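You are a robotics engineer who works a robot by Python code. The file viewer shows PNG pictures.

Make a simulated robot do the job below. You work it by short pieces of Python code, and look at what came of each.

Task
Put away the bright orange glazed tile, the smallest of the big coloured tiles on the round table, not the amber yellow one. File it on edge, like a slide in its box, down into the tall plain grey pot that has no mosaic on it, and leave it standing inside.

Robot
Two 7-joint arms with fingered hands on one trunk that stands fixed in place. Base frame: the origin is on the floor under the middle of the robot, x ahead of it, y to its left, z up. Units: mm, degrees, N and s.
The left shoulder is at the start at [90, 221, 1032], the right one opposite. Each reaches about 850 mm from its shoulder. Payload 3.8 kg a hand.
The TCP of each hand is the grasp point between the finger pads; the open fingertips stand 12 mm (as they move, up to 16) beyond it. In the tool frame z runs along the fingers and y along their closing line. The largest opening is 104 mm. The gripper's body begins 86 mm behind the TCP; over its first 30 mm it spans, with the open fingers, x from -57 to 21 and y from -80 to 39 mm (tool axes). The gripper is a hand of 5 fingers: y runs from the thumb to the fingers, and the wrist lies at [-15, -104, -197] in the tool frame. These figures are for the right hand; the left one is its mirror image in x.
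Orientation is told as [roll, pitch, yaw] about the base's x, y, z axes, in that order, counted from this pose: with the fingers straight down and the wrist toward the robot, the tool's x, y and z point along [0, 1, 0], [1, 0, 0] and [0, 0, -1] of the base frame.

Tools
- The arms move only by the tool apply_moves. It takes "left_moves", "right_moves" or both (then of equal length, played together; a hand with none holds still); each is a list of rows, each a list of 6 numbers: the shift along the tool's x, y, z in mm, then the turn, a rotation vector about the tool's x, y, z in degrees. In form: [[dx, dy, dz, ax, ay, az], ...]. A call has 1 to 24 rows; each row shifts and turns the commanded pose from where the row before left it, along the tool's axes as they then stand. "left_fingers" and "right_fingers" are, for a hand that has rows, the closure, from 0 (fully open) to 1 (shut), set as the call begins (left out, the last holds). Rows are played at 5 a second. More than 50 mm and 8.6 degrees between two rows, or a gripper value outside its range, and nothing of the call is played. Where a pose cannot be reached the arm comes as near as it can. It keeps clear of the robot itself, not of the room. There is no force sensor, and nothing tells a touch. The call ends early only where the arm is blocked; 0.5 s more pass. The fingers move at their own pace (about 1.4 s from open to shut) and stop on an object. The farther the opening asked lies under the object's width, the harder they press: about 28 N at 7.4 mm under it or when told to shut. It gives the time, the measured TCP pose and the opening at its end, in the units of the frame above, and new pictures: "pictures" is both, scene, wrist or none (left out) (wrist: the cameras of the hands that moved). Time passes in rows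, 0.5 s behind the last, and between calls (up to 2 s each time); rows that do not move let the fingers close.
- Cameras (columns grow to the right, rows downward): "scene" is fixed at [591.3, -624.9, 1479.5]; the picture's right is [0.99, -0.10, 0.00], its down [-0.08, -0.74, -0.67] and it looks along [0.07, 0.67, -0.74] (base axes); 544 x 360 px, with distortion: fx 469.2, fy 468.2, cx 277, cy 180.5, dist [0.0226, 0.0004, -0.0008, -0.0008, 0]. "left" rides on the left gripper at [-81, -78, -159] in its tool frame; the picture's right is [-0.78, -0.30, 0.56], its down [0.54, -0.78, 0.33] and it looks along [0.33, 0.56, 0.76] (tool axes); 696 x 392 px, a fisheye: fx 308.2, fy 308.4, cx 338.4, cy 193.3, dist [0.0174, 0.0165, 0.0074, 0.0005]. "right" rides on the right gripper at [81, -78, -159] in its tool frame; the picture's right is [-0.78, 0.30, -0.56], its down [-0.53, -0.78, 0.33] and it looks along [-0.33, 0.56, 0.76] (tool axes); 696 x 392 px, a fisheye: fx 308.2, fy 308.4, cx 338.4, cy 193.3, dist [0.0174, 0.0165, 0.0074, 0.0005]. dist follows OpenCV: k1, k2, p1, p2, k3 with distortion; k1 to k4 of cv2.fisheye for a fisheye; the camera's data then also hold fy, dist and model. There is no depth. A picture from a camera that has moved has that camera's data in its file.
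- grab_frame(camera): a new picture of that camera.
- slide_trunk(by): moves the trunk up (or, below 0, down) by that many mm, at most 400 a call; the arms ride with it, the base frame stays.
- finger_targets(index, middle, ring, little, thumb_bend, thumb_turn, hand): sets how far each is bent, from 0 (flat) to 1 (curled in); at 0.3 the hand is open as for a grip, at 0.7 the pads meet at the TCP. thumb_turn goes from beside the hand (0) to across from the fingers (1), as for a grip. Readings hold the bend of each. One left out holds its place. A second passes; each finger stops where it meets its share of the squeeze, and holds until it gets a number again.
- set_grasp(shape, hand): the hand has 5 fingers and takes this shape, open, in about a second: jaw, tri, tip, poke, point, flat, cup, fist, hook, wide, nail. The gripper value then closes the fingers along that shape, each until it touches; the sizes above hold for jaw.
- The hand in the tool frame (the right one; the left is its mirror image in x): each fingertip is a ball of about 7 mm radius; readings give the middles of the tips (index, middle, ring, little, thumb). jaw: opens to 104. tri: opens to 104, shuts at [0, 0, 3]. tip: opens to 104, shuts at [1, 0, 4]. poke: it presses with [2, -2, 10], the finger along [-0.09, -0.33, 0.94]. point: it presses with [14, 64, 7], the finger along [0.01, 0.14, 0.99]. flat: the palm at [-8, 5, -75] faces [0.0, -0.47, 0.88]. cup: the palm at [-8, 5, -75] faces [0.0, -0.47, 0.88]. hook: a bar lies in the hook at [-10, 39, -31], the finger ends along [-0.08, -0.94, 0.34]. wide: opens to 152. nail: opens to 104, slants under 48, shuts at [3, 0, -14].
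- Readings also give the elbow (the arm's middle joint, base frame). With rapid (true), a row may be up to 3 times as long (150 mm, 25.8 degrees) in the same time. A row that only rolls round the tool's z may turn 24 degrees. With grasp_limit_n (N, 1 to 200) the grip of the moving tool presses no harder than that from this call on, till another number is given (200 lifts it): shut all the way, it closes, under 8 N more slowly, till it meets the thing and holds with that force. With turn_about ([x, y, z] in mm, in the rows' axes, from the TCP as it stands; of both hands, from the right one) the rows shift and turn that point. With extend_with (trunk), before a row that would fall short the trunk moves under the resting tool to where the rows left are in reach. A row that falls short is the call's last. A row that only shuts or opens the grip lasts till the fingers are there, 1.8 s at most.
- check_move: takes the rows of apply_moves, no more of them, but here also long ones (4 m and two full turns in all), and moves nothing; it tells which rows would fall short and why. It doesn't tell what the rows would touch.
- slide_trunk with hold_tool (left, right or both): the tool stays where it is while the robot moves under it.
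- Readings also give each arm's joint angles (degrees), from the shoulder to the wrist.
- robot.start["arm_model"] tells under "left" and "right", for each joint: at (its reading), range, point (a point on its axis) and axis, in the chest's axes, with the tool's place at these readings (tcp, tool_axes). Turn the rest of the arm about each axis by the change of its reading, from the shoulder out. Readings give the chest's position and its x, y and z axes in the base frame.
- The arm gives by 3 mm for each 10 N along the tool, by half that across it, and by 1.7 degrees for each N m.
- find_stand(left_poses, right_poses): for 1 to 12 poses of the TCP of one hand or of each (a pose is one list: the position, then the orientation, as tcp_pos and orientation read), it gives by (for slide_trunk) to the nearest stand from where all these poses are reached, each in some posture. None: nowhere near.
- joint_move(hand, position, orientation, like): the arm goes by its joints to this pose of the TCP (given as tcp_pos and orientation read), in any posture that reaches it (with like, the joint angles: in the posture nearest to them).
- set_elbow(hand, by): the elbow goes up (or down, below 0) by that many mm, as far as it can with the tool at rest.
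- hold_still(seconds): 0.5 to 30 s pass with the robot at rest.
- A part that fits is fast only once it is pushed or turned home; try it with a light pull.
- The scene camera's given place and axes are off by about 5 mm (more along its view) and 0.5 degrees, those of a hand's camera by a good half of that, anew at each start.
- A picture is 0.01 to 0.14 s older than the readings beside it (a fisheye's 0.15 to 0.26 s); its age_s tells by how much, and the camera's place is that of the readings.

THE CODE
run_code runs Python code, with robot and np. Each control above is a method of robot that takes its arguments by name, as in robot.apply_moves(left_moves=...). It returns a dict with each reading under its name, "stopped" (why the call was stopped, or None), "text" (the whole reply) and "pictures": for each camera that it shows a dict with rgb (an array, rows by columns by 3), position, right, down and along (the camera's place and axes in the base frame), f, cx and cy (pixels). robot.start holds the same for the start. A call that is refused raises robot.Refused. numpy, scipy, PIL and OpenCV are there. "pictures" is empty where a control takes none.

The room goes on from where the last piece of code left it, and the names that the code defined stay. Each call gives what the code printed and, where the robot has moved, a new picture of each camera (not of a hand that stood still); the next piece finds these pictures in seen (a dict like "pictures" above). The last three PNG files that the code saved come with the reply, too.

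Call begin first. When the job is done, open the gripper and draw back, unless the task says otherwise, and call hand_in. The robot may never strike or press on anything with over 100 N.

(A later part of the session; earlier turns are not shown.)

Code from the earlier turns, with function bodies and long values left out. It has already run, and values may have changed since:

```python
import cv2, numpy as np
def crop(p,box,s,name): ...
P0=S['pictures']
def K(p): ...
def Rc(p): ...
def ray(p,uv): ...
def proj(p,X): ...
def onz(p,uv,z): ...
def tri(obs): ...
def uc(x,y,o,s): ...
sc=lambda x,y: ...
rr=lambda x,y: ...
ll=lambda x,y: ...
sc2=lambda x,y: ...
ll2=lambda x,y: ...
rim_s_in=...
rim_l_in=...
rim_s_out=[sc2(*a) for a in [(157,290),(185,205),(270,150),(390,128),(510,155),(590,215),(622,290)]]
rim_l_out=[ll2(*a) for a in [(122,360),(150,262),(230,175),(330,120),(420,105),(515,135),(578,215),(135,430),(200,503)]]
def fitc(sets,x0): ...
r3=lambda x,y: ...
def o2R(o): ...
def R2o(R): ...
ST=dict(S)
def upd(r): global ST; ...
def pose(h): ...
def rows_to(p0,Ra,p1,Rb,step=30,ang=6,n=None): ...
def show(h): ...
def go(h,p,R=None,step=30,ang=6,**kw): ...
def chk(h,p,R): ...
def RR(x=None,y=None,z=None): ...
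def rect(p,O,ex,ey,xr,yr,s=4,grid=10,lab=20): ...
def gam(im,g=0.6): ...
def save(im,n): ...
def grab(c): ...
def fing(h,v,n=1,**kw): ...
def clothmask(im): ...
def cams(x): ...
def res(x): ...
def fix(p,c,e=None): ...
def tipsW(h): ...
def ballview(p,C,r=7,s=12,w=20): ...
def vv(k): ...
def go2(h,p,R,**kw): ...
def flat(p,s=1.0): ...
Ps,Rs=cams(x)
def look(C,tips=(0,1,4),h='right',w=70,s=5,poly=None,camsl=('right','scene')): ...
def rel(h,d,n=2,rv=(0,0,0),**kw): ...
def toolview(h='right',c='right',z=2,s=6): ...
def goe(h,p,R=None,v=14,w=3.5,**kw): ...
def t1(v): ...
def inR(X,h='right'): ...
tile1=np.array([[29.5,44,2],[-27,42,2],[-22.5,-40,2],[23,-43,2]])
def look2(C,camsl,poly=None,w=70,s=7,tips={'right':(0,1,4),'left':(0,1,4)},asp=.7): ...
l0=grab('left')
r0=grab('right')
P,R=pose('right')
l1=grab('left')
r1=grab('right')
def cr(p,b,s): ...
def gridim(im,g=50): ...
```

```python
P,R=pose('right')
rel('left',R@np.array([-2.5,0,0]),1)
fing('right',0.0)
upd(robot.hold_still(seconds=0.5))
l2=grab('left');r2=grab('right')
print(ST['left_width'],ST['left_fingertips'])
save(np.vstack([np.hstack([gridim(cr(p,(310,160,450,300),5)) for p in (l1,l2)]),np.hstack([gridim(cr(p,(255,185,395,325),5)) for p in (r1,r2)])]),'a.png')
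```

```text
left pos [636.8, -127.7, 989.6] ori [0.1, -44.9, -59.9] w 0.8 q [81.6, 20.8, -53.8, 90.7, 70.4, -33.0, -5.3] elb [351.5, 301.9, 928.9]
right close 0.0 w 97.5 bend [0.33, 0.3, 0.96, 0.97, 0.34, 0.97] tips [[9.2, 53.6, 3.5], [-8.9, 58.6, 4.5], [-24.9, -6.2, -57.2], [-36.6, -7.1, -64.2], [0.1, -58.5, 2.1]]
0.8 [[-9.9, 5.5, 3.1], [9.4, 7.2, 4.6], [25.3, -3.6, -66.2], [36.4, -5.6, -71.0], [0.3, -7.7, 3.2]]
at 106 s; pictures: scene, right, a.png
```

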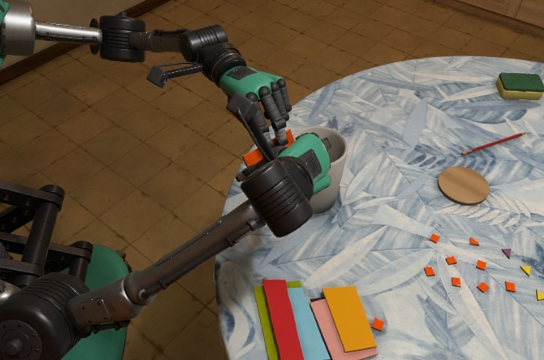

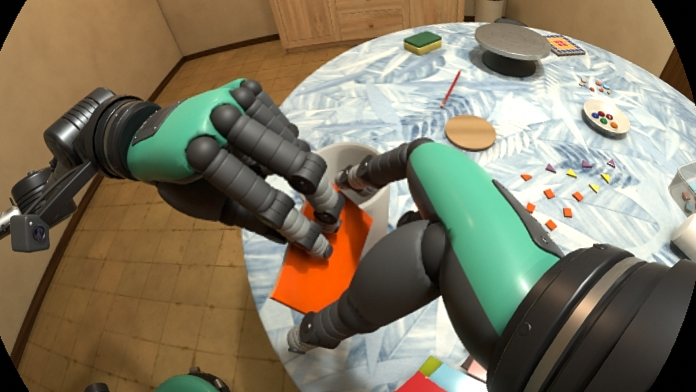

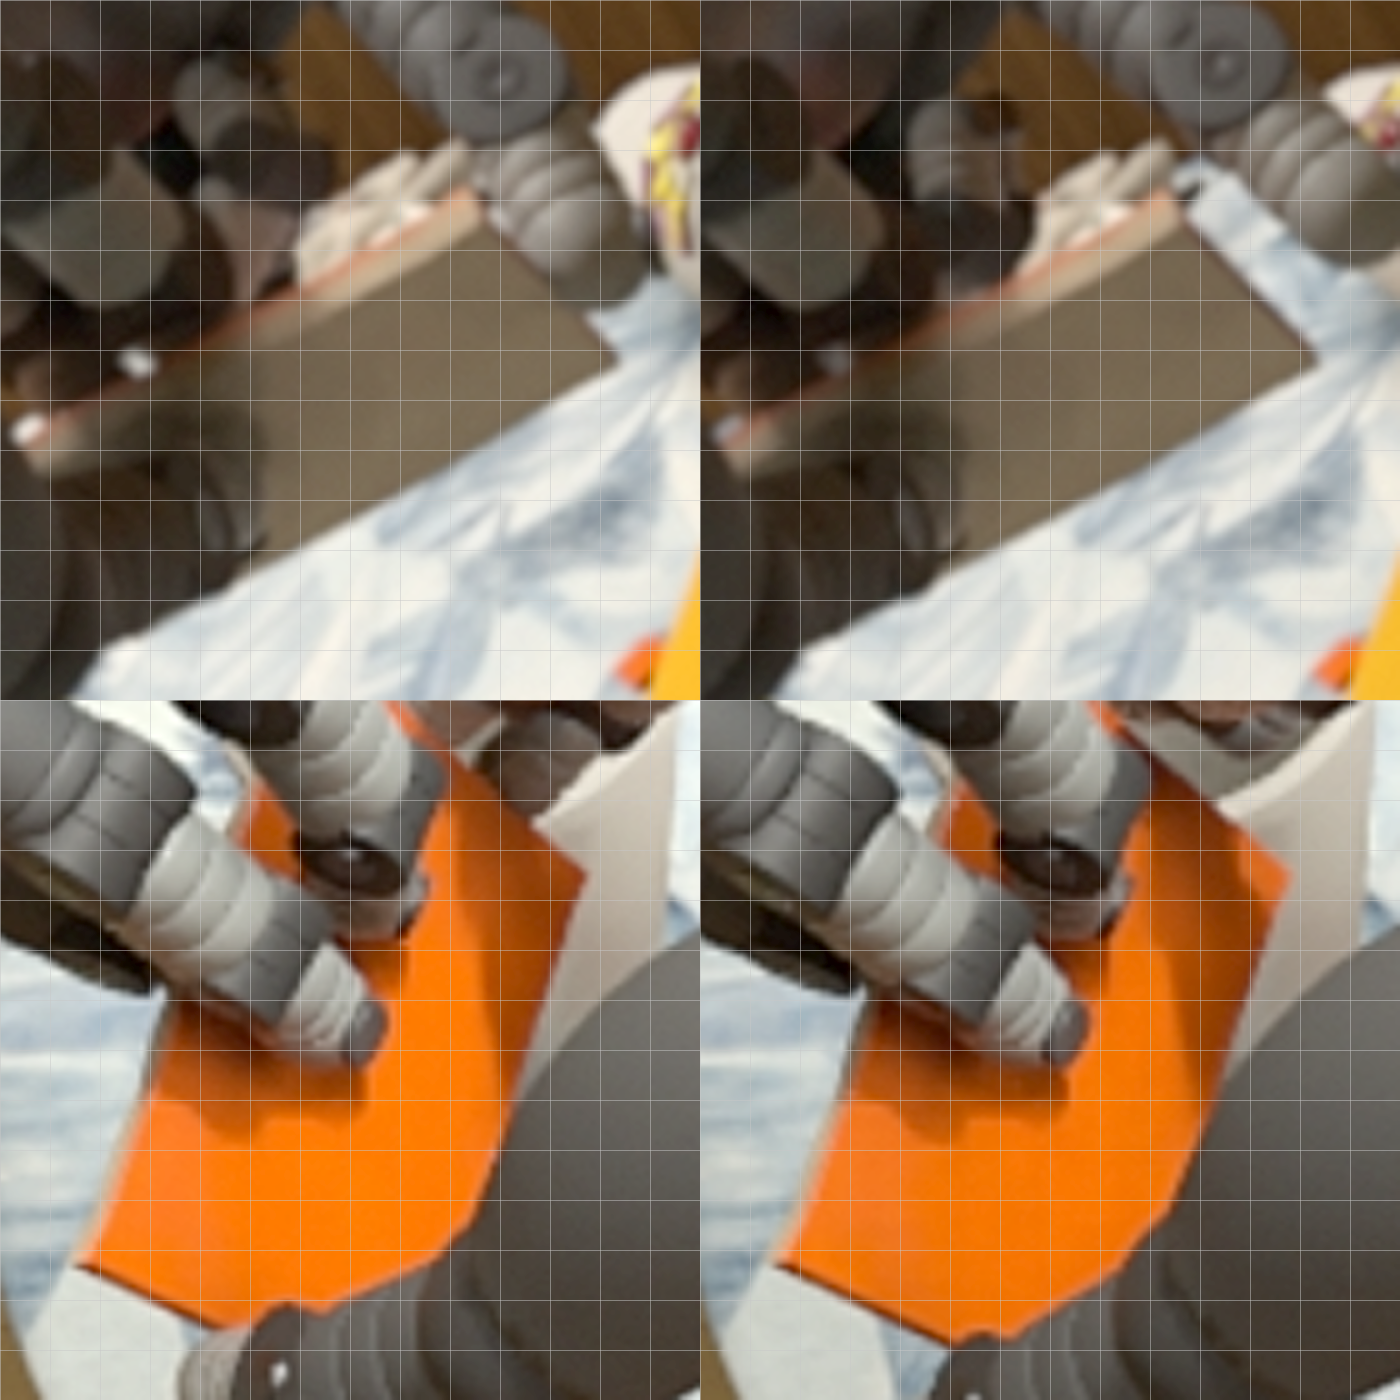

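```python
P,R=pose('right')
goe('right',P+R@np.array([-15,0,-35]),R,v=8)
goe('right',[620,-290,1080],[0,0,20],v=20,w=5)
upd(robot.set_grasp(shape='tip',hand='right'))
H2=np.array([635,-150,990.])
RL=o2R([-90,0,30])
chk('left',H2,RL)
goe('left',H2,RL)
print(ST['left_fingertips'])
```

```text
right pos [656.3, -173.1, 995.6] ori [44.9, -0.3, 30.0] w 97.5 q [87.8, 28.5, -24.1, 56.8, 89.2, -93.3, 4.9] elb [348.1, -349.7, 975.9]
right pos [621.6, -289.6, 1080.7] ori [0.3, 0.1, 20.1] w 97.5 q [100.9, 42.9, -34.0, 79.1, 67.5, -102.9, 3.6] elb [318.1, -408.6, 1036.0]
every row is in reach
left fingertips at the last pose, as now bent (base frame): [[643.0, -150.0, 998.0], [644.0, -150.0, 981.0], [599.0, -95.0, 965.0], [595.0, -91.0, 953.0], [630.0, -157.0, 990.0]]
left pos [636.0, -149.0, 990.0] ori [-89.9, -0.6, 30.1] w 0.1 q [48.5, -4.4, -40.9, 101.2, -20.5, -45.1, 122.3] elb [262.6, 180.8, 799.5]
[[-9.5, 6.5, 3.8], [8.0, 6.4, 4.0], [25.3, -3.6, -66.2], [36.4, -5.6, -71.0], [-0.3, -8.5, 3.0]]
at 120 s; pictures: scene, right, left
```

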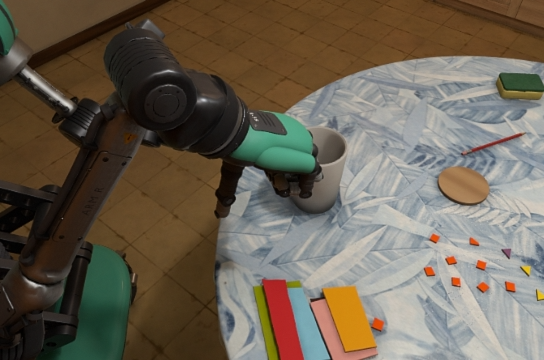

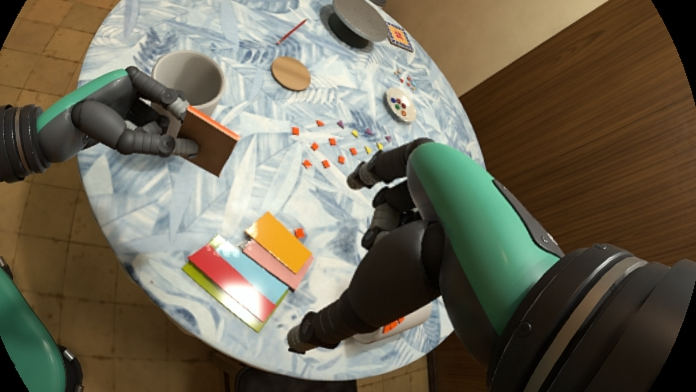

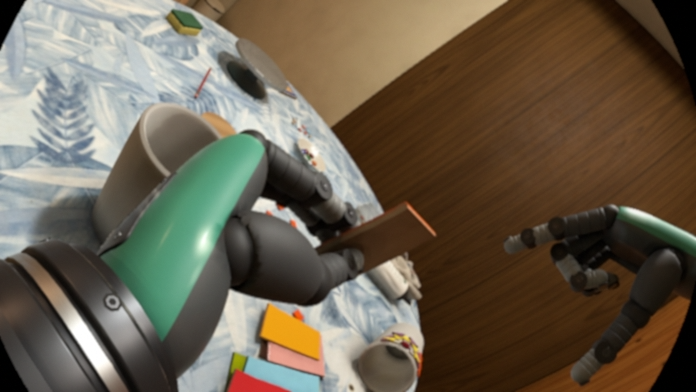

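```python
fing('right',0.96)
upd(robot.hold_still(seconds=1))
pl=fix(grab('left'),'left');P,R=pose('right');print(ST['right_width'],ST['right_fingertips'],ST['right_bend'])
HV=[(pl,P,R)]
pv=np.array([700,-370,1170.]);d=P0['scene']['position']-pv;d/=np.linalg.norm(d)
zz=np.array([1,0,0.])-d*d[0];Rv=RR(y=d,z=zz/np.linalg.norm(zz));print(R2o(Rv))
r=chk('right',pv,Rv)
if 'every row' in r['text']:
    goe('right',pv,Rv,v=25,w=6);upd(robot.hold_still(seconds=0.5))
    ps=fix(grab('scene'),'scene');P,R=pose('right');HV.append((ps,P,R))
    save(gam(rect(ps,P+R[:,1]*25,R[:,0],R[:,2],(-80,60),(-120,20),7)),'a.png')
```

```text
right close 0.96 w 4.9 bend [0.68, 0.93, 0.95, 0.96, 0.68, 1.0] tips [[0.9, 7.8, 4.7], [-9.0, -4.0, -46.8], [-24.7, -7.6, -54.9], [-35.7, -8.1, -61.3], [0.2, -10.0, 3.6]]
5.1 [[1.0, 9.1, 3.8], [-9.0, -4.0, -46.8], [-24.7, -7.6, -54.9], [-35.7, -8.1, -61.3], [0.2, -10.0, 3.6]] [0.68, 0.93, 0.95, 0.96, 0.68, 1.0]
[ 107.63  -48.16 -113.1 ]
every row is in reach
right fingertips at the last pose, as now bent (base frame): [[700.0, -375.0, 1177.0], [654.0, -366.0, 1151.0], [647.0, -375.0, 1137.0], [641.0, -382.0, 1128.0], [704.0, -364.0, 1162.0]]
right pos [699.6, -370.2, 1169.8] ori [108.1, -48.6, -113.6] w 5.1 q [54.5, 8.5, 4.0, 98.4, -77.7, -27.2, 112.4] elb [287.1, -265.9, 824.2]
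at 131 s; pictures: scene, right, a.png
```

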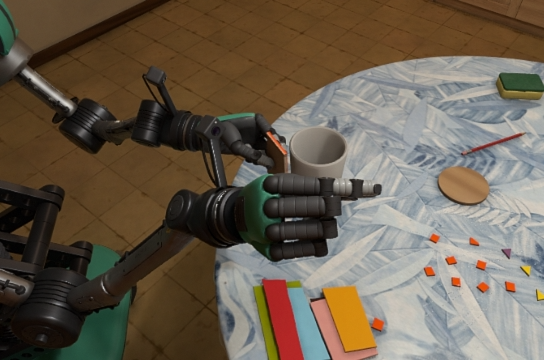

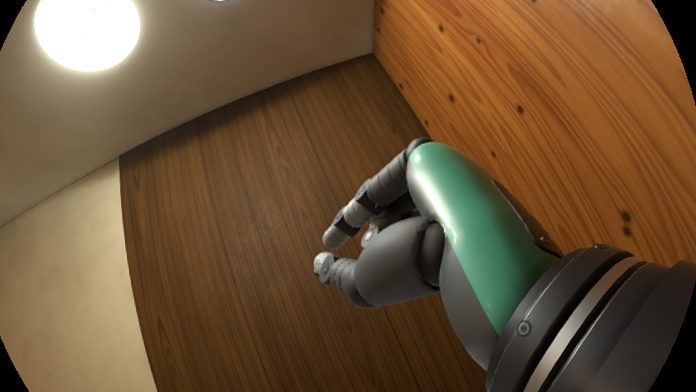

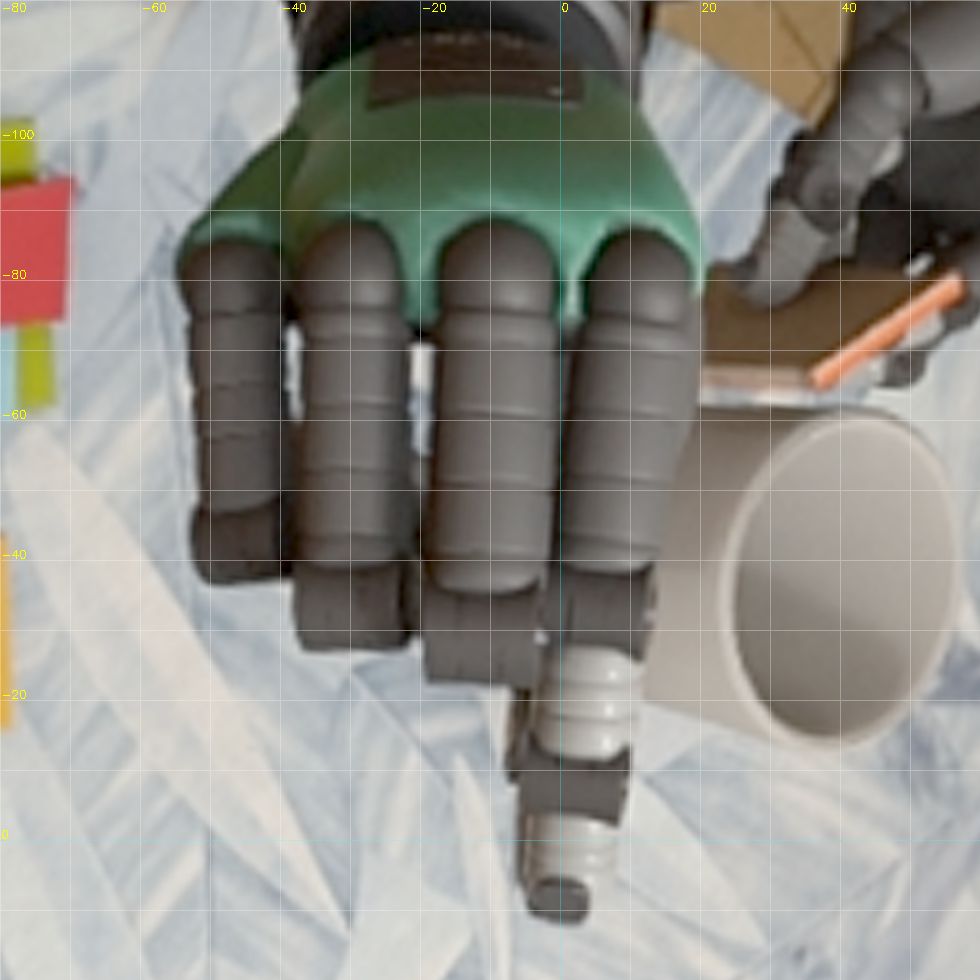

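```python
def ft(h='right',**kw):
    r=upd(robot.finger_targets(hand=h,**kw));print(kw,'w',ST[h+'_width'],'bend',ST[h+'_bend'],'tips',ST[h+'_fingertips']);return r
fing('right',0.6)
ft(middle=0,ring=0,little=0)
upd(robot.hold_still(seconds=1));print(ST['right_bend'],ST['right_fingertips'])
ft(index=0.67,thumb_bend=0.67)
upd(robot.hold_still(seconds=1));print(ST['right_bend'],ST['right_fingertips'])
ps=fix(grab('scene'),'scene');P,R=pose('right')
save(gam(rect(ps,P+R[:,1]*25,R[:,0],R[:,2],(-80,60),(-120,20),7)),'a.png')
```

```text
right close 0.6 w 41.5 bend [0.54, 0.93, 0.95, 0.96, 0.54, 1.0] tips [[0.1, 28.4, 3.9], [-9.0, -4.0, -46.8], [-24.7, -7.6, -54.9], [-35.7, -8.1, -61.3], [-0.1, -28.9, 3.2]]
{'middle': 0, 'ring': 0, 'little': 0} w 42.4 bend [0.53, 0.88, 0.9, 0.92, 0.54, 1.0] tips [[0.1, 28.4, 3.9], [-10.2, -2.0, -39.0], [-26.8, -5.6, -47.8], [-37.3, -8.3, -54.3], [-0.1, -28.9, 3.2]]
[0.53, 0.82, 0.85, 0.87, 0.54, 1.0] [[0.1, 28.4, 3.9], [-9.0, 2.4, -29.7], [-25.8, -3.5, -37.1], [-37.8, -5.1, -48.9], [-0.1, -28.9, 3.2]]
{'index': 0.67, 'thumb_bend': 0.67} w 17.4 bend [0.59, 0.75, 0.79, 0.82, 0.64, 1.0] tips [[6.3, 20.1, 5.5], [-11.7, 11.4, -18.8], [-28.2, 2.8, -27.1], [-39.1, 0.7, -40.4], [2.0, -11.5, 3.0]]
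[0.67, 0.69, 0.74, 0.77, 0.67, 1.0] [[6.4, 11.2, 4.3], [-12.3, 22.1, -12.7], [-31.0, 12.3, -20.6], [-42.2, 5.4, -34.1], [2.0, -11.5, 3.0]]
at 137 s; pictures: scene, right, a.png
```

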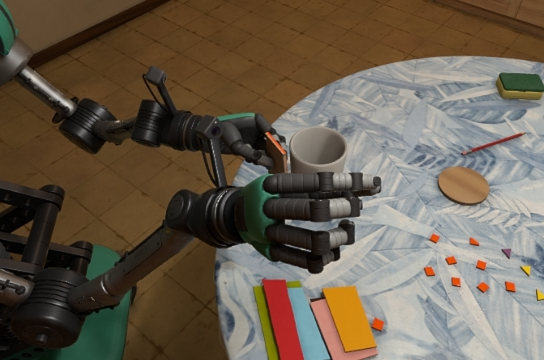

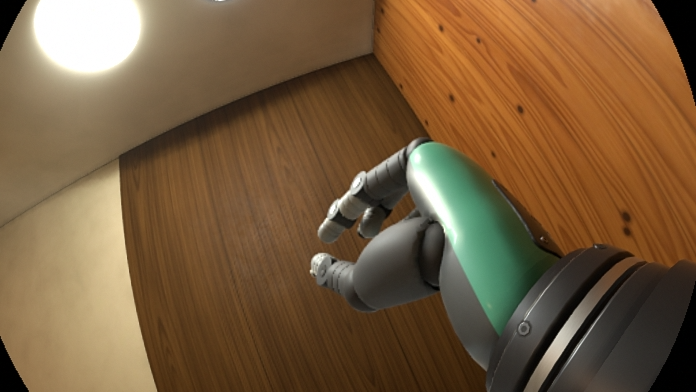

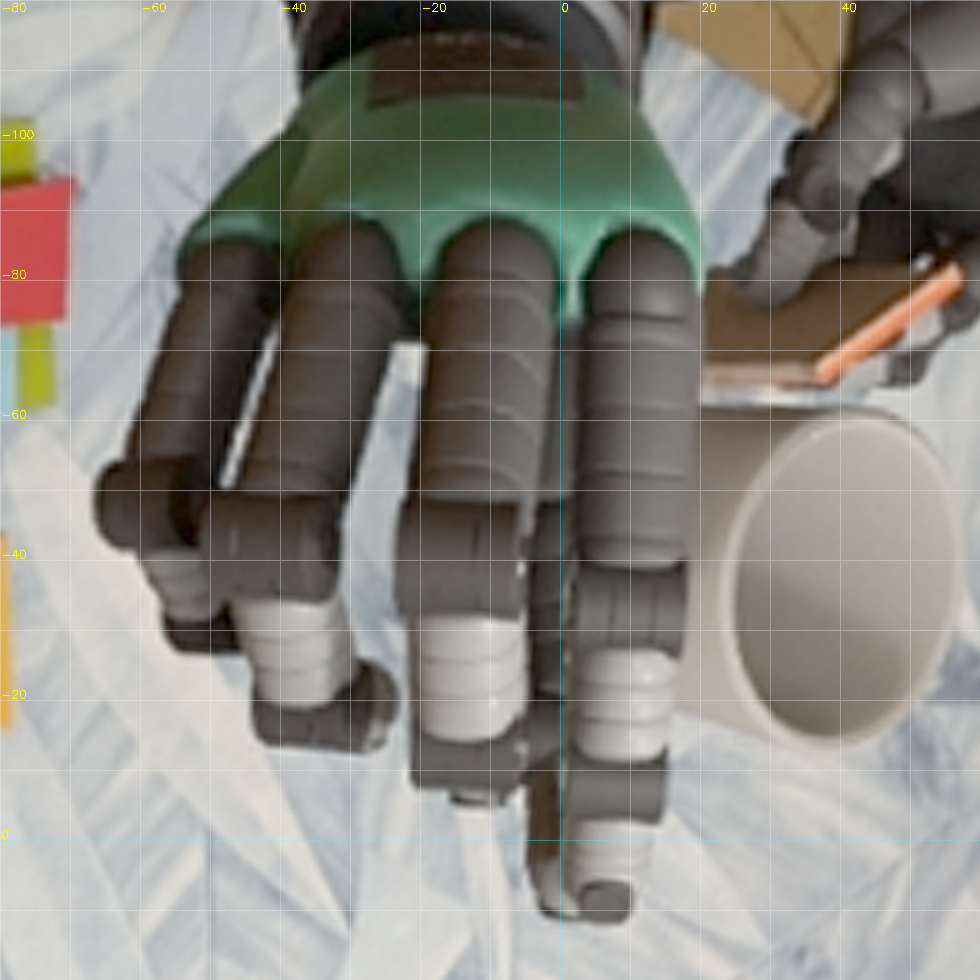

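```python
upd(robot.apply_moves(right_moves=[[0]*6],grasp_limit_n=10));print(ST['right_bend'])
for i in range(3):
    upd(robot.hold_still(seconds=2));print(ST['right_bend'],ST['right_fingertips'],ST['left_width'])
ps=fix(grab('scene'),'scene');P,R=pose('right')
save(gam(rect(ps,P+R[:,1]*25,R[:,0],R[:,2],(-80,60),(-120,20),7)),'a.png')
```

```text
[0.67, 0.55, 0.68, 0.73, 0.68, 1.0]
[0.67, 0.26, 0.34, 0.47, 0.68, 1.0] [[6.4, 11.2, 4.3], [-9.7, 68.5, -6.9], [-29.1, 55.7, -11.8], [-44.8, 42.4, -25.9], [2.0, -12.2, 3.7]] 0.0
[0.67, 0.19, 0.25, 0.36, 0.67, 1.0] [[6.4, 11.2, 4.3], [-9.7, 78.8, -7.1], [-30.2, 68.4, -12.6], [-46.9, 53.3, -27.1], [1.6, -9.9, 2.5]] 0.0
[0.67, 0.11, 0.18, 0.24, 0.67, 1.0] [[6.4, 11.2, 4.3], [-10.6, 91.6, -9.6], [-30.0, 76.8, -11.8], [-49.1, 62.7, -27.9], [1.6, -9.9, 2.5]] 0.0
at 144 s; pictures: scene, a.png
```

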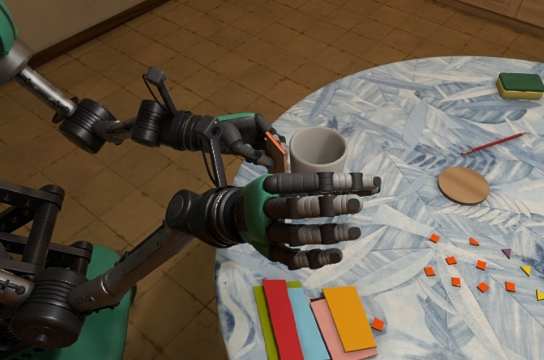

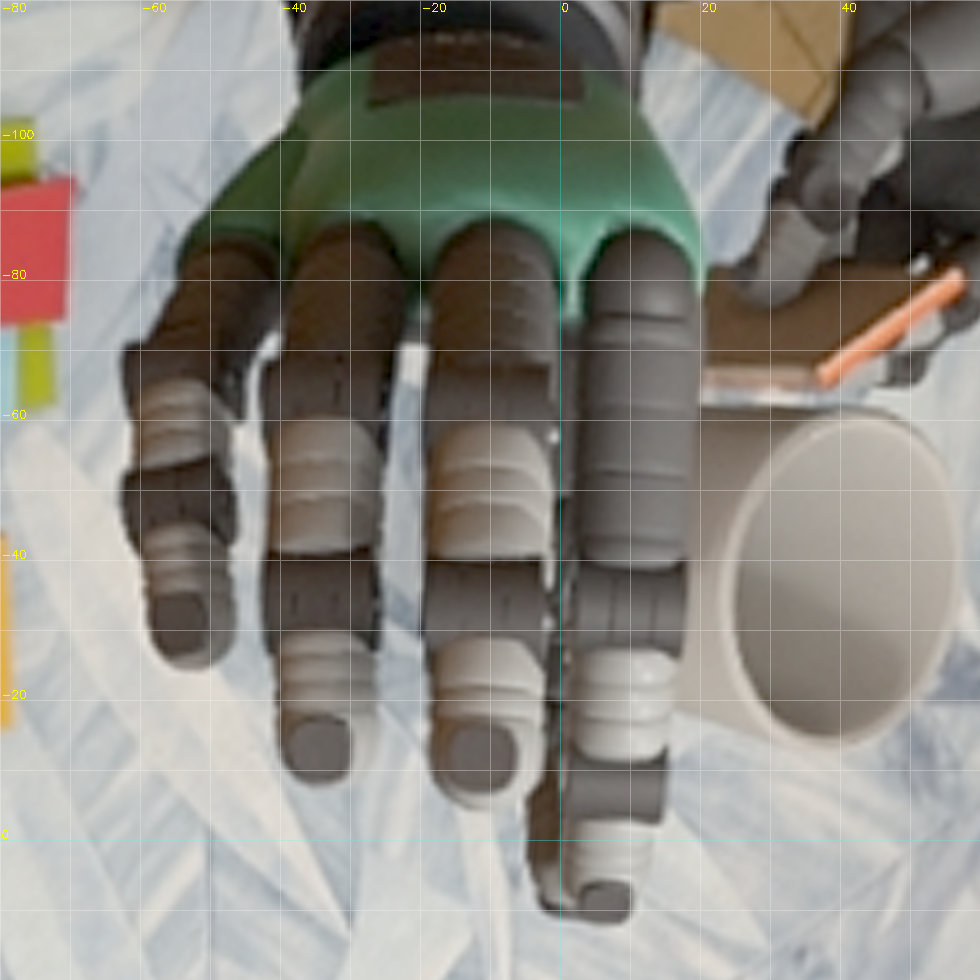

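```python
ft(thumb_turn=0.95)
upd(robot.hold_still(seconds=1.5));print(ST['right_bend'],ST['right_fingertips'])
ps=fix(grab('scene'),'scene');P,R=pose('right')
A=gam(rect(ps,P+R[:,1]*25,R[:,0],R[:,2],(-80,60),(-120,20),5))
print(fix(grab('left'),'left')['position'])
r=chk('right',[600,-250,1080],[0,0,20])
goe('right',[600,-250,1080],[0,0,20],v=25,w=6)
upd(robot.hold_still(seconds=1));print(ST['right_bend'],ST['right_fingertips'])
pl=grab('left');P,R=pose('right');HV.append((pl,P,R))
B=gam(rect(fix(pl,'left'),P+R[:,0]*5,R[:,1],R[:,2],(-70,130),(-120,20),5))
save(np.hstack([A,B]),'a.png')
print((pl['position']-P)@R)
```

```text
{'thumb_turn': 0.95} w 8.5 bend [0.67, 0.05, 0.12, 0.15, 0.66, 0.97] tips [[6.4, 11.2, 4.3], [-11.7, 99.8, -14.4], [-30.6, 84.9, -14.9], [-50.7, 68.7, -30.2], [7.2, -12.8, 2.9]]
[0.67, 0.0, 0.05, 0.01, 0.44, 0.97] [[6.4, 11.2, 4.3], [-11.2, 105.3, -19.0], [-31.5, 93.1, -19.0], [-53.2, 76.4, -35.8], [7.0, -11.7, 2.0]]
[ 492.88  -56.56 1068.23]
every row is in reach
right fingertips at the last pose, as now bent (base frame): [[607.0, -239.0, 1076.0], [703.0, -223.0, 1099.0], [698.0, -247.0, 1099.0], [689.0, -273.0, 1116.0], [586.0, -246.0, 1078.0]]
right pos [600.0, -248.7, 1080.9] ori [0.4, 0.1, 20.1] w 3.3 q [100.7, 43.3, -36.4, 87.2, 70.1, -103.3, 11.9] elb [315.9, -411.2, 1033.5]
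[0.67, 0.0, 0.0, 0.0, 0.67, 0.98] [[6.4, 11.2, 4.3], [-11.2, 105.3, -19.0], [-32.3, 97.6, -24.3], [-52.9, 75.9, -36.5], [6.9, -6.9, -0.2]]
[224.27 -37.71  11.3 ]
at 153 s; pictures: scene, right, a.png
```

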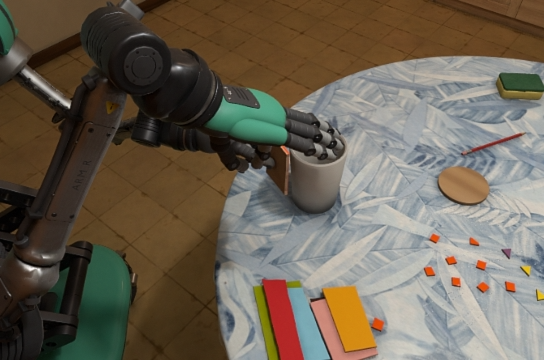

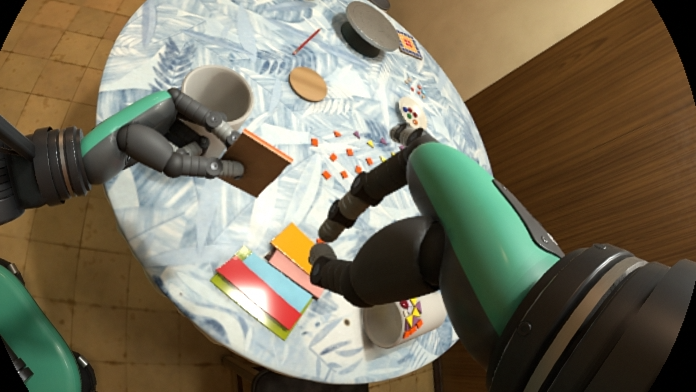

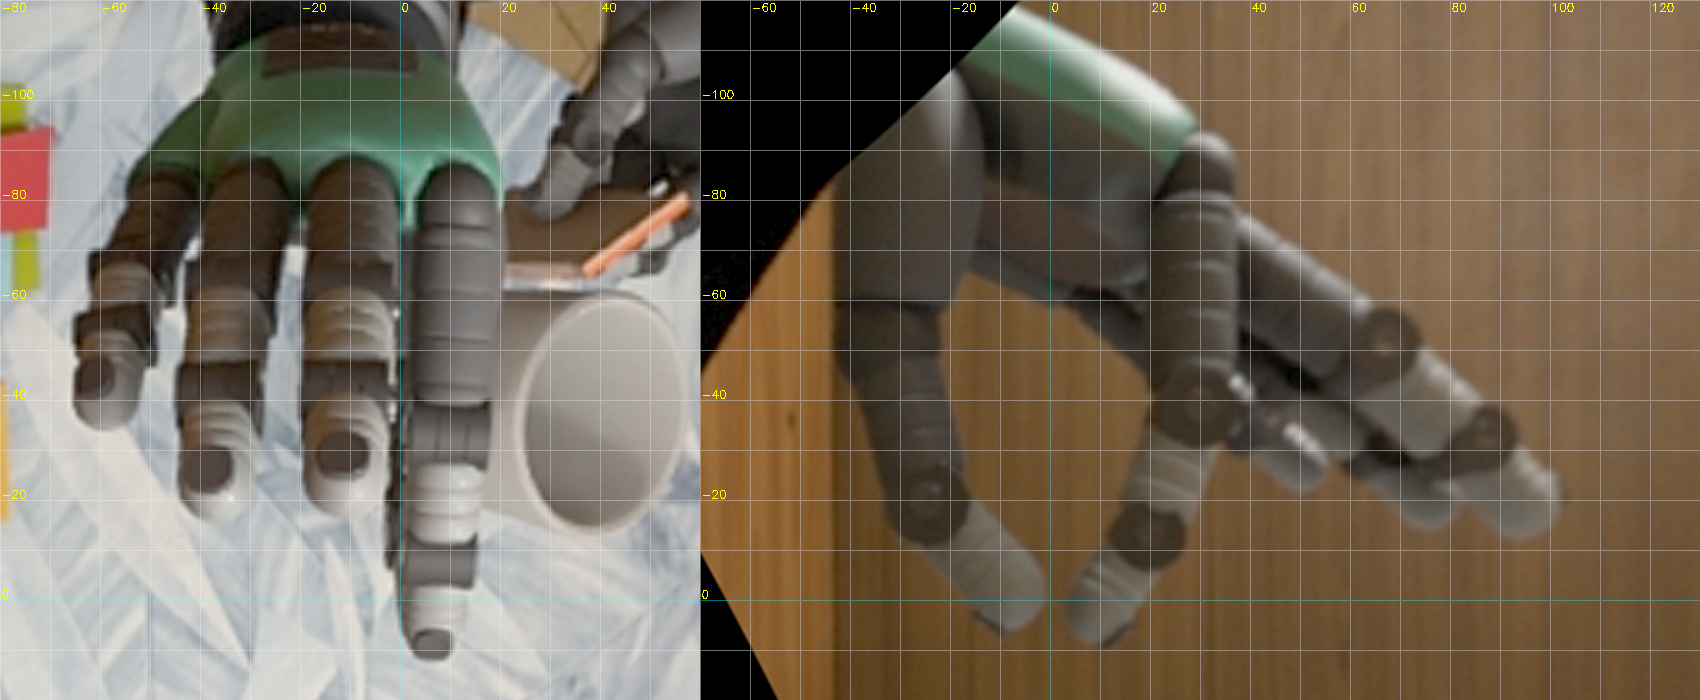

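```python
print(fitc([(vv(9),rim_s_in),(vv(7),rim_l_in)],[700,-60,900,45]))
print(fitc([(vv(9),rim_s_out),(vv(7),rim_l_out)],[700,-60,900,45]))
cur=fix(seen['right'],'right')
ims=[gam(rect(q,[727,-42,908],[1,0,0],[0,-1,0],(-65,65),(-65,65),5),.9) for q in (vv(2),vv(1),vv(9),vv(14),vv(12),vv(7))]
save(np.vstack([np.hstack(ims[:3]),np.hstack(ims[3:])]),'a.png')
for k in (2,1,9,14,12,7): print(Ps[k])
print(ST['right_fingertips'])
```

```text
(array([727.19, -39.5 , 905.64,  45.74]), np.float64(0.8604749886787202))
(array([727.76, -38.47, 903.86,  51.75]), np.float64(0.6509414928266483))
[ 713.29  -42.79 1156.04]
[ 443.93 -249.68 1187.73]
[ 593.47 -629.58 1483.01]
[ 521.02 -223.86 1031.51]
[ 580.2  -192.93 1041.34]
[ 477.21  -17.69 1202.39]
[[6.4, 11.2, 4.3], [-11.2, 105.3, -19.0], [-32.3, 97.6, -24.3], [-52.9, 75.9, -36.5], [6.9, -6.9, -0.2]]
at 153 s; pictures: a.png
```

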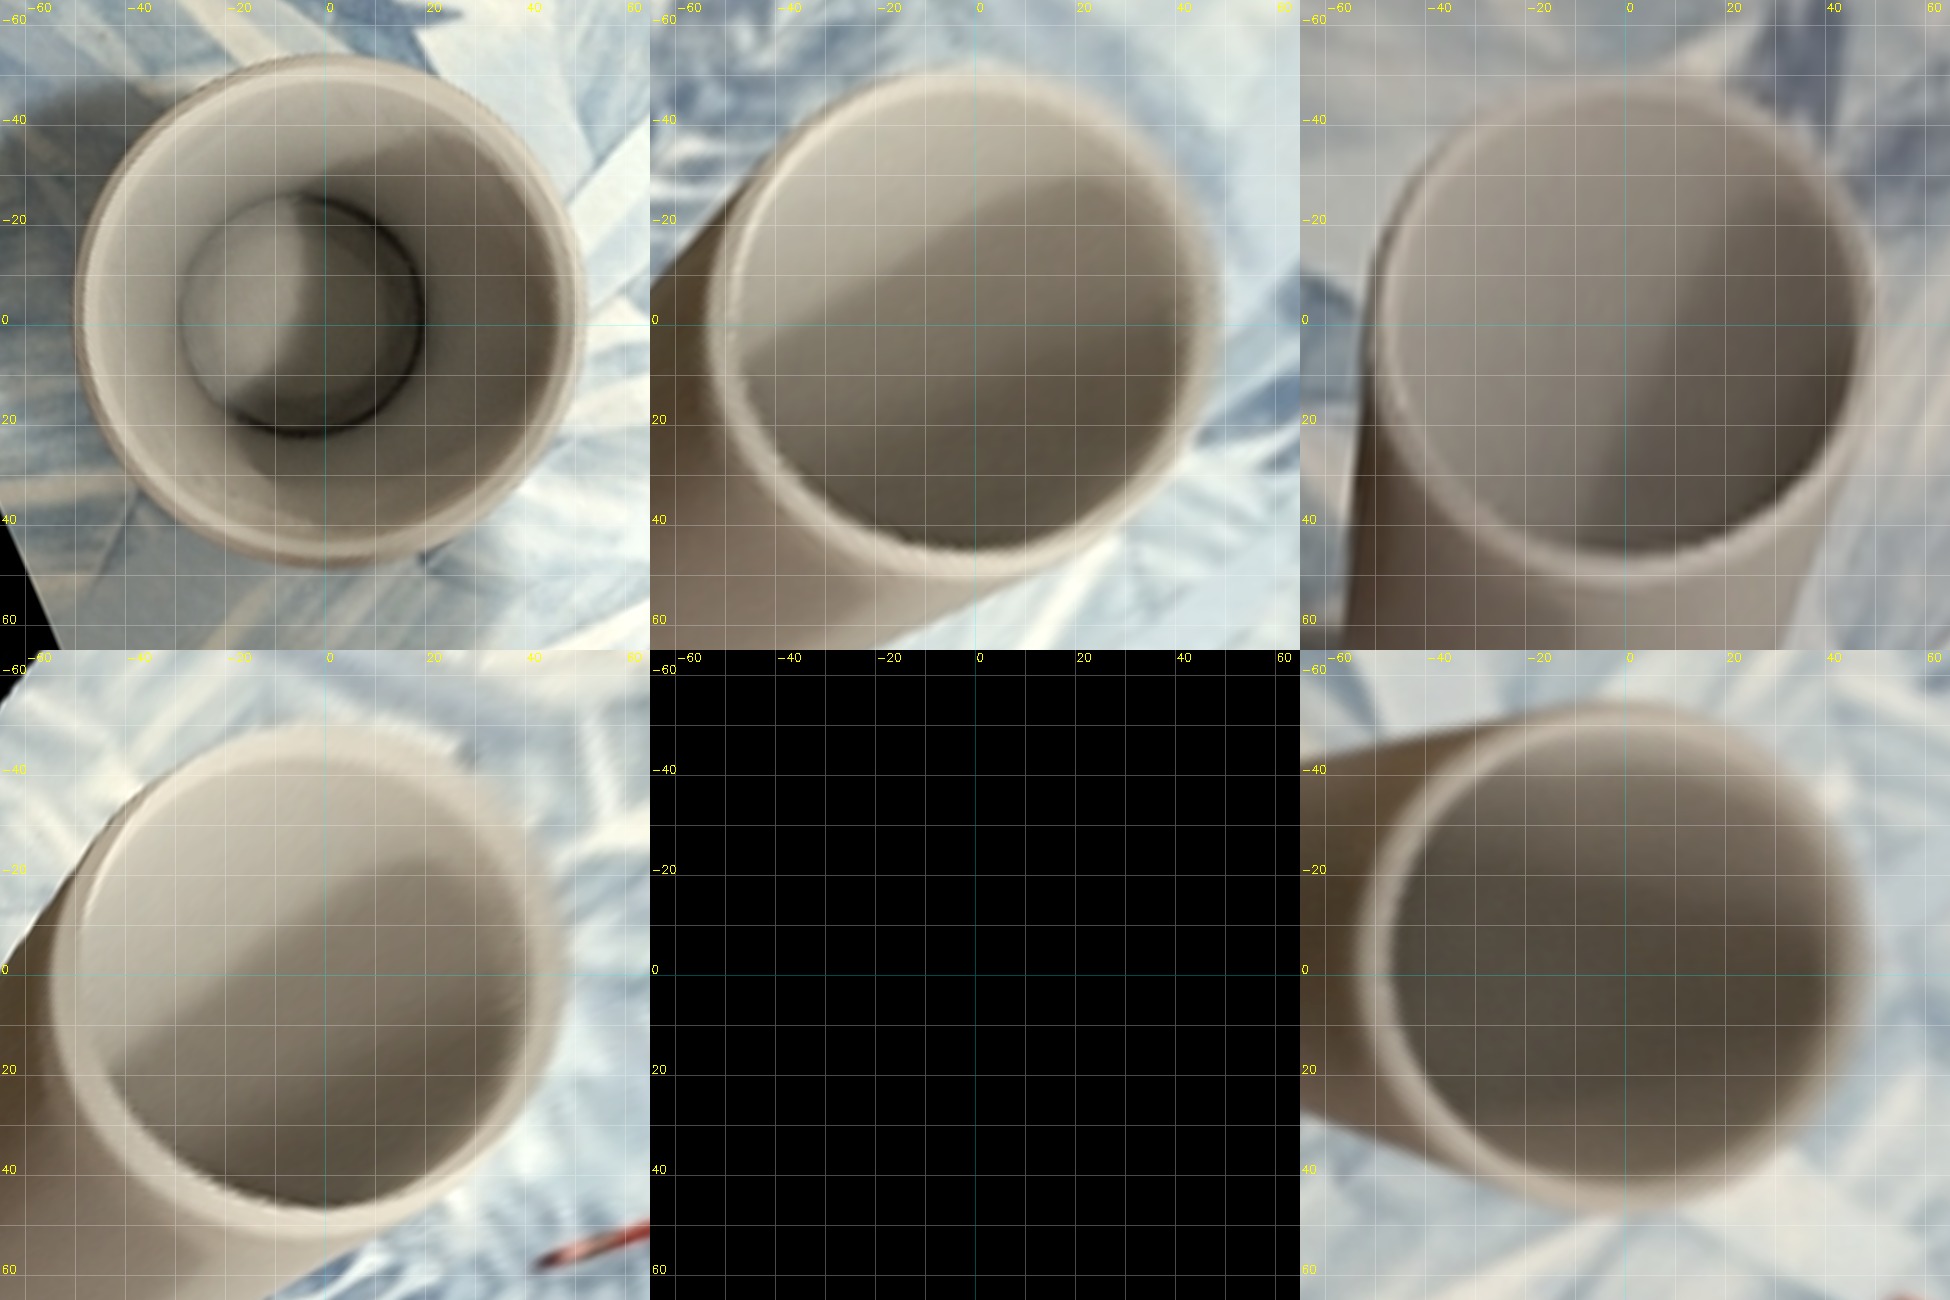

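```python
def side():
    pl=grab('left');P,R=pose('right')
    return gam(rect(fix(pl,'left'),P+R[:,0]*3,R[:,1],R[:,2],(-60,80),(-90,20),5))
upd(robot.set_grasp(shape='tip',hand='right'))
fing('right',0.6,grasp_limit_n=12)
fing('right',0.96);upd(robot.hold_still(seconds=1));print(ST['right_fingertips'])
A=side()
ft(middle=0,ring=0,little=0)
for i in range(6):
    upd(robot.hold_still(seconds=2));print(ST['right_bend'],ST['right_fingertips'][0],ST['right_fingertips'][4])
    if max(ST['right_bend'][1:4])<0.02: break
B=side()
ft(index=0.65,thumb_bend=0.65)
for i in range(3):
    upd(robot.hold_still(seconds=1));print(ST['right_width'],ST['right_bend'],ST['right_fingertips'][0],ST['right_fingertips'][4])
C=side()
ft(index=0.62,thumb_bend=0.62)
upd(robot.hold_still(seconds=2));print(ST['right_width'],ST['right_bend'],ST['right_fingertips'][0],ST['right_fingertips'][4])
D=side()
save(np.vstack([np.hstack([A,B]),np.hstack([C,D])]),'a.png');print(ST['left_width'],ST['left_fingertips'])
```

```text
right close 0.6 w 41.8 bend [0.54, 0.93, 0.95, 0.96, 0.53, 1.0] tips [[0.1, 26.8, 3.8], [-8.5, -4.3, -47.2], [-25.4, -6.9, -55.8], [-37.3, -8.3, -61.5], [-0.5, -29.1, 2.7]]
right close 0.96 w 3.8 bend [0.7, 0.93, 0.96, 0.97, 0.68, 1.0] tips [[1.8, 6.7, 4.3], [-8.5, -3.6, -48.3], [-25.3, -5.9, -56.1], [-35.7, -8.6, -62.8], [0.0, -7.9, 1.0]]
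[[1.6, 9.5, 3.9], [-8.6, -2.6, -46.6], [-25.3, -7.3, -54.9], [-36.2, -7.8, -62.3], [-0.1, -10.3, 3.0]]
{'middle': 0, 'ring': 0, 'little': 0} w 4.5 bend [0.68, 0.86, 0.87, 0.89, 0.67, 1.0] tips [[1.6, 9.5, 3.9], [-10.1, 0.5, -35.0], [-26.8, -5.4, -42.0], [-37.5, -6.8, -50.7], [-0.1, -10.3, 3.0]]
[0.68, 0.67, 0.72, 0.75, 0.67, 1.0] [1.6, 9.5, 3.9] [-0.1, -10.3, 3.0]
[0.68, 0.28, 0.35, 0.47, 0.68, 1.0] [1.6, 9.5, 3.9] [-0.2, -11.5, 3.2]
[0.68, 0.19, 0.22, 0.33, 0.68, 1.0] [1.6, 9.5, 3.9] [-0.2, -11.5, 3.2]
[0.68, 0.09, 0.12, 0.16, 0.68, 1.0] [1.6, 9.5, 3.9] [-0.5, -8.9, 3.1]
[0.68, 0.01, 0.02, 0.0, 0.37, 1.0] [1.6, 9.5, 3.9] [-0.2, -11.6, 2.6]
[0.68, 0.01, 0.0, 0.0, 0.74, 1.0] [1.6, 9.5, 3.9] [-0.2, -11.6, 2.6]
{'index': 0.65, 'thumb_bend': 0.65} w 21.8 bend [0.65, 0.01, 0.0, 0.0, 0.34, 1.0] tips [[5.4, 13.8, 3.3], [-10.9, 106.1, -18.6], [-32.3, 97.2, -23.8], [-53.1, 75.3, -36.5], [-2.7, -21.9, 4.3]]
22.5 [0.65, 0.01, 0.0, 0.0, 0.34, 1.0] [6.0, 13.9, 3.9] [-1.5, -23.5, 3.6]
22.7 [0.65, 0.01, 0.0, 0.0, 0.34, 1.0] [6.0, 13.9, 3.9] [-1.5, -23.5, 3.6]
22.7 [0.65, 0.01, 0.0, 0.0, 0.34, 1.0] [6.0, 13.9, 3.9] [-1.5, -23.5, 3.6]
{'index': 0.62, 'thumb_bend': 0.62} w 32.1 bend [0.62, 0.01, 0.0, 0.0, 0.33, 1.0] tips [[7.0, 18.4, 3.8], [-10.9, 106.1, -18.6], [-32.3, 97.2, -23.8], [-53.1, 75.3, -36.5], [-3.0, -28.6, 4.4]]
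29.9 [0.62, 0.01, 0.0, 0.0, 0.35, 1.0] [7.0, 18.4, 3.8] [-1.8, -26.9, 4.1]
0.0 [[-8.8, 7.2, 5.0], [7.5, 6.8, 4.6], [25.3, -3.6, -66.2], [36.4, -5.6, -71.0], [-0.6, -7.4, 2.8]]
at 178 s; pictures: scene, right, a.png
```

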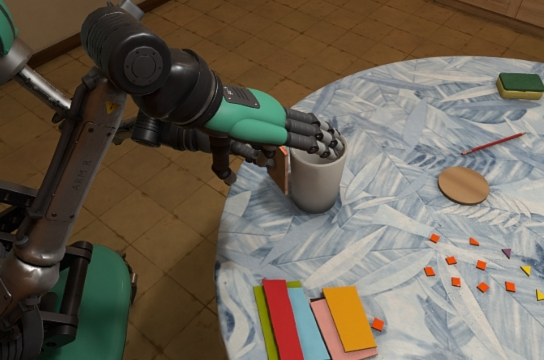

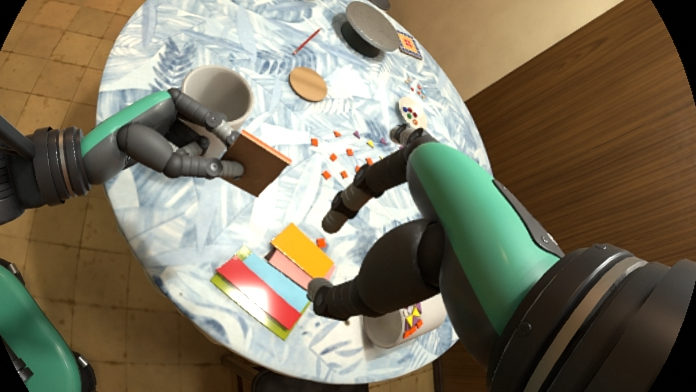

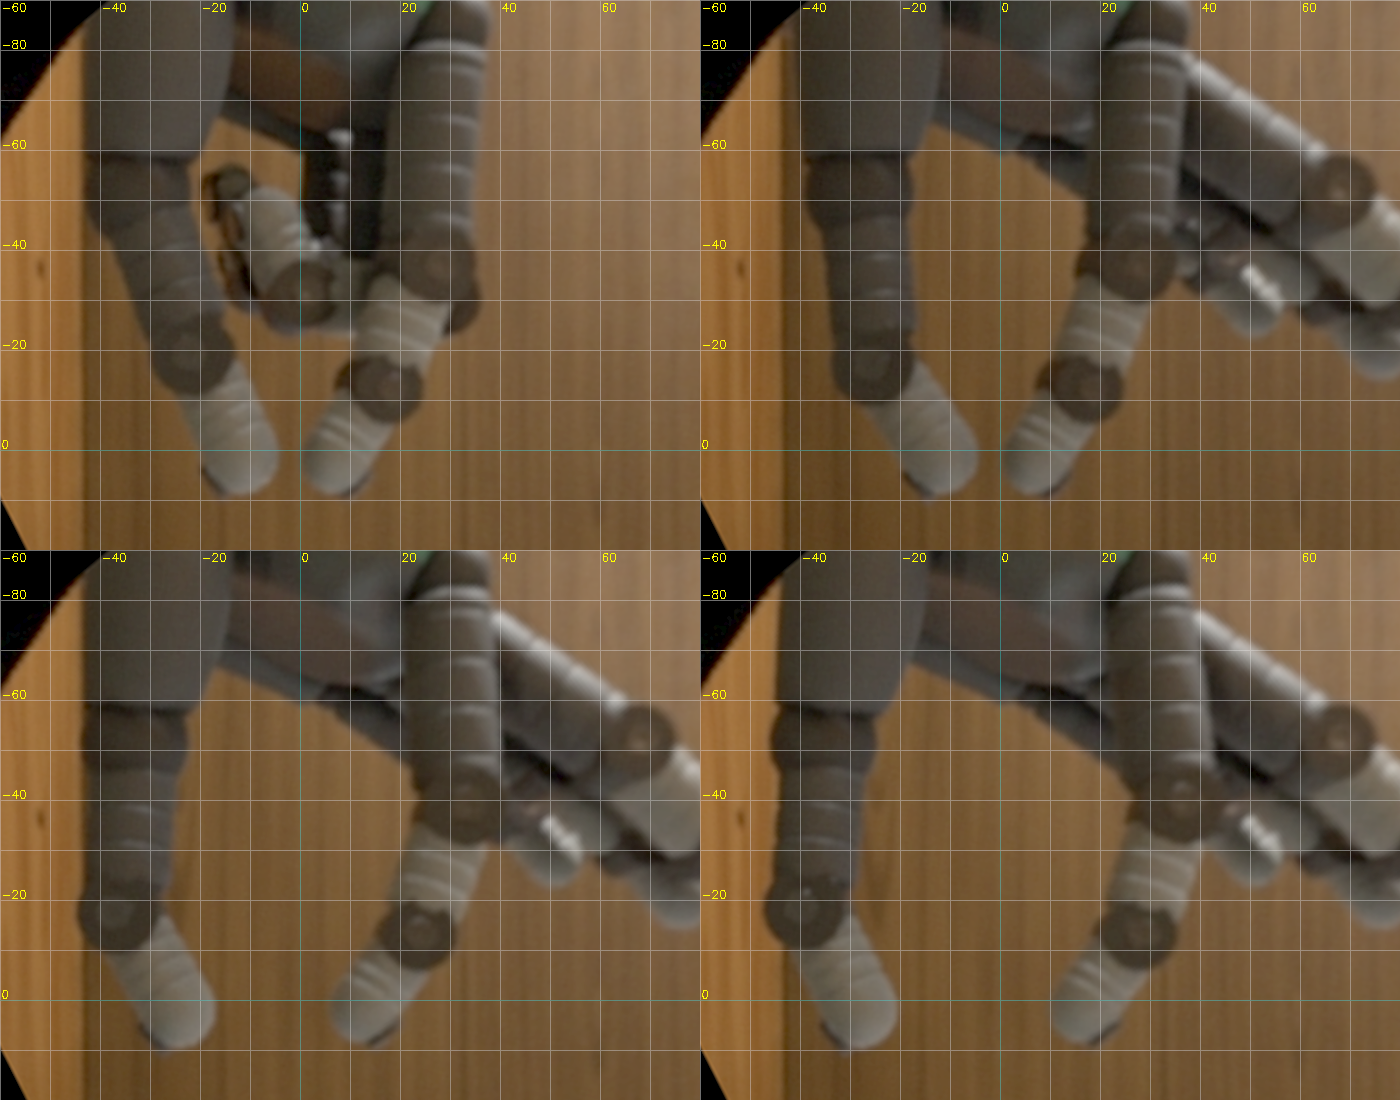

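```python
ft(ring=0.15,little=0.25)
upd(robot.hold_still(seconds=3));print(ST['right_width'],ST['right_bend'],ST['right_fingertips'])
A=side()
ft(middle=0.1)
upd(robot.hold_still(seconds=3));print(ST['right_width'],ST['right_bend'],ST['right_fingertips'])
B=side()
ft(index=0.67,thumb_bend=0.67)
upd(robot.hold_still(seconds=3));print(ST['right_width'],ST['right_bend'],ST['right_fingertips'])
C=side()
ft(middle=0.0)
upd(robot.hold_still(seconds=4));print(ST['right_width'],ST['right_bend'],ST['right_fingertips'])
D=side()
save(np.vstack([np.hstack([A,B]),np.hstack([C,D])]),'a.png');print(ST['left_width'],ST['left_fingertips'])
```

```text
{'ring': 0.15, 'little': 0.25} w 29.9 bend [0.62, 0.01, 0.15, 0.14, 0.36, 1.0] tips [[7.0, 18.4, 3.8], [-10.9, 106.1, -18.6], [-29.9, 80.3, -9.3], [-47.2, 68.4, -27.0], [-1.8, -26.9, 4.1]]
21.5 [0.62, 0.01, 0.15, 0.26, 0.62, 1.0] [[7.0, 18.4, 3.8], [-10.9, 106.1, -18.6], [-29.9, 80.3, -9.3], [-44.7, 59.4, -21.3], [-0.8, -18.8, 3.1]]
{'middle': 0.1} w 21.2 bend [0.62, 0.1, 0.15, 0.26, 0.62, 1.0] tips [[7.0, 18.4, 3.8], [-10.7, 92.2, -8.3], [-29.9, 80.3, -9.3], [-44.7, 59.4, -21.3], [-0.8, -18.8, 3.1]]
21.9 [0.62, 0.1, 0.15, 0.26, 0.62, 1.0] [[7.0, 18.4, 3.8], [-10.7, 91.8, -7.0], [-29.9, 80.3, -9.3], [-44.7, 59.4, -21.3], [-1.3, -18.7, 2.5]]
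{'index': 0.67, 'thumb_bend': 0.67} w 8.8 bend [0.67, 0.1, 0.15, 0.26, 0.67, 1.0] tips [[5.9, 11.5, 3.5], [-10.7, 91.8, -7.0], [-29.9, 80.3, -9.3], [-44.7, 59.4, -21.3], [0.8, -12.0, 3.0]]
8.4 [0.67, 0.1, 0.15, 0.26, 0.68, 1.0] [[5.9, 11.5, 3.5], [-10.7, 91.8, -7.0], [-29.9, 80.3, -9.3], [-44.7, 59.4, -21.3], [0.0, -11.3, 2.9]]
{'middle': 0.0} w 8.3 bend [0.67, 0.0, 0.15, 0.26, 0.67, 1.0] tips [[5.9, 11.5, 3.5], [-11.2, 106.4, -18.7], [-29.9, 80.3, -9.3], [-44.7, 59.4, -21.3], [0.0, -11.3, 2.9]]
8.8 [0.67, 0.0, 0.15, 0.26, 0.66, 1.0] [[5.9, 11.5, 3.5], [-11.2, 106.4, -18.7], [-29.9, 80.3, -9.3], [-44.7, 59.4, -21.3], [-0.5, -12.4, 3.4]]
0.0 [[-9.9, 6.2, 3.8], [7.5, 6.8, 4.6], [25.3, -3.6, -66.2], [36.4, -5.6, -71.0], [-0.9, -9.1, 2.7]]
at 196 s; pictures: scene, right, a.png
```

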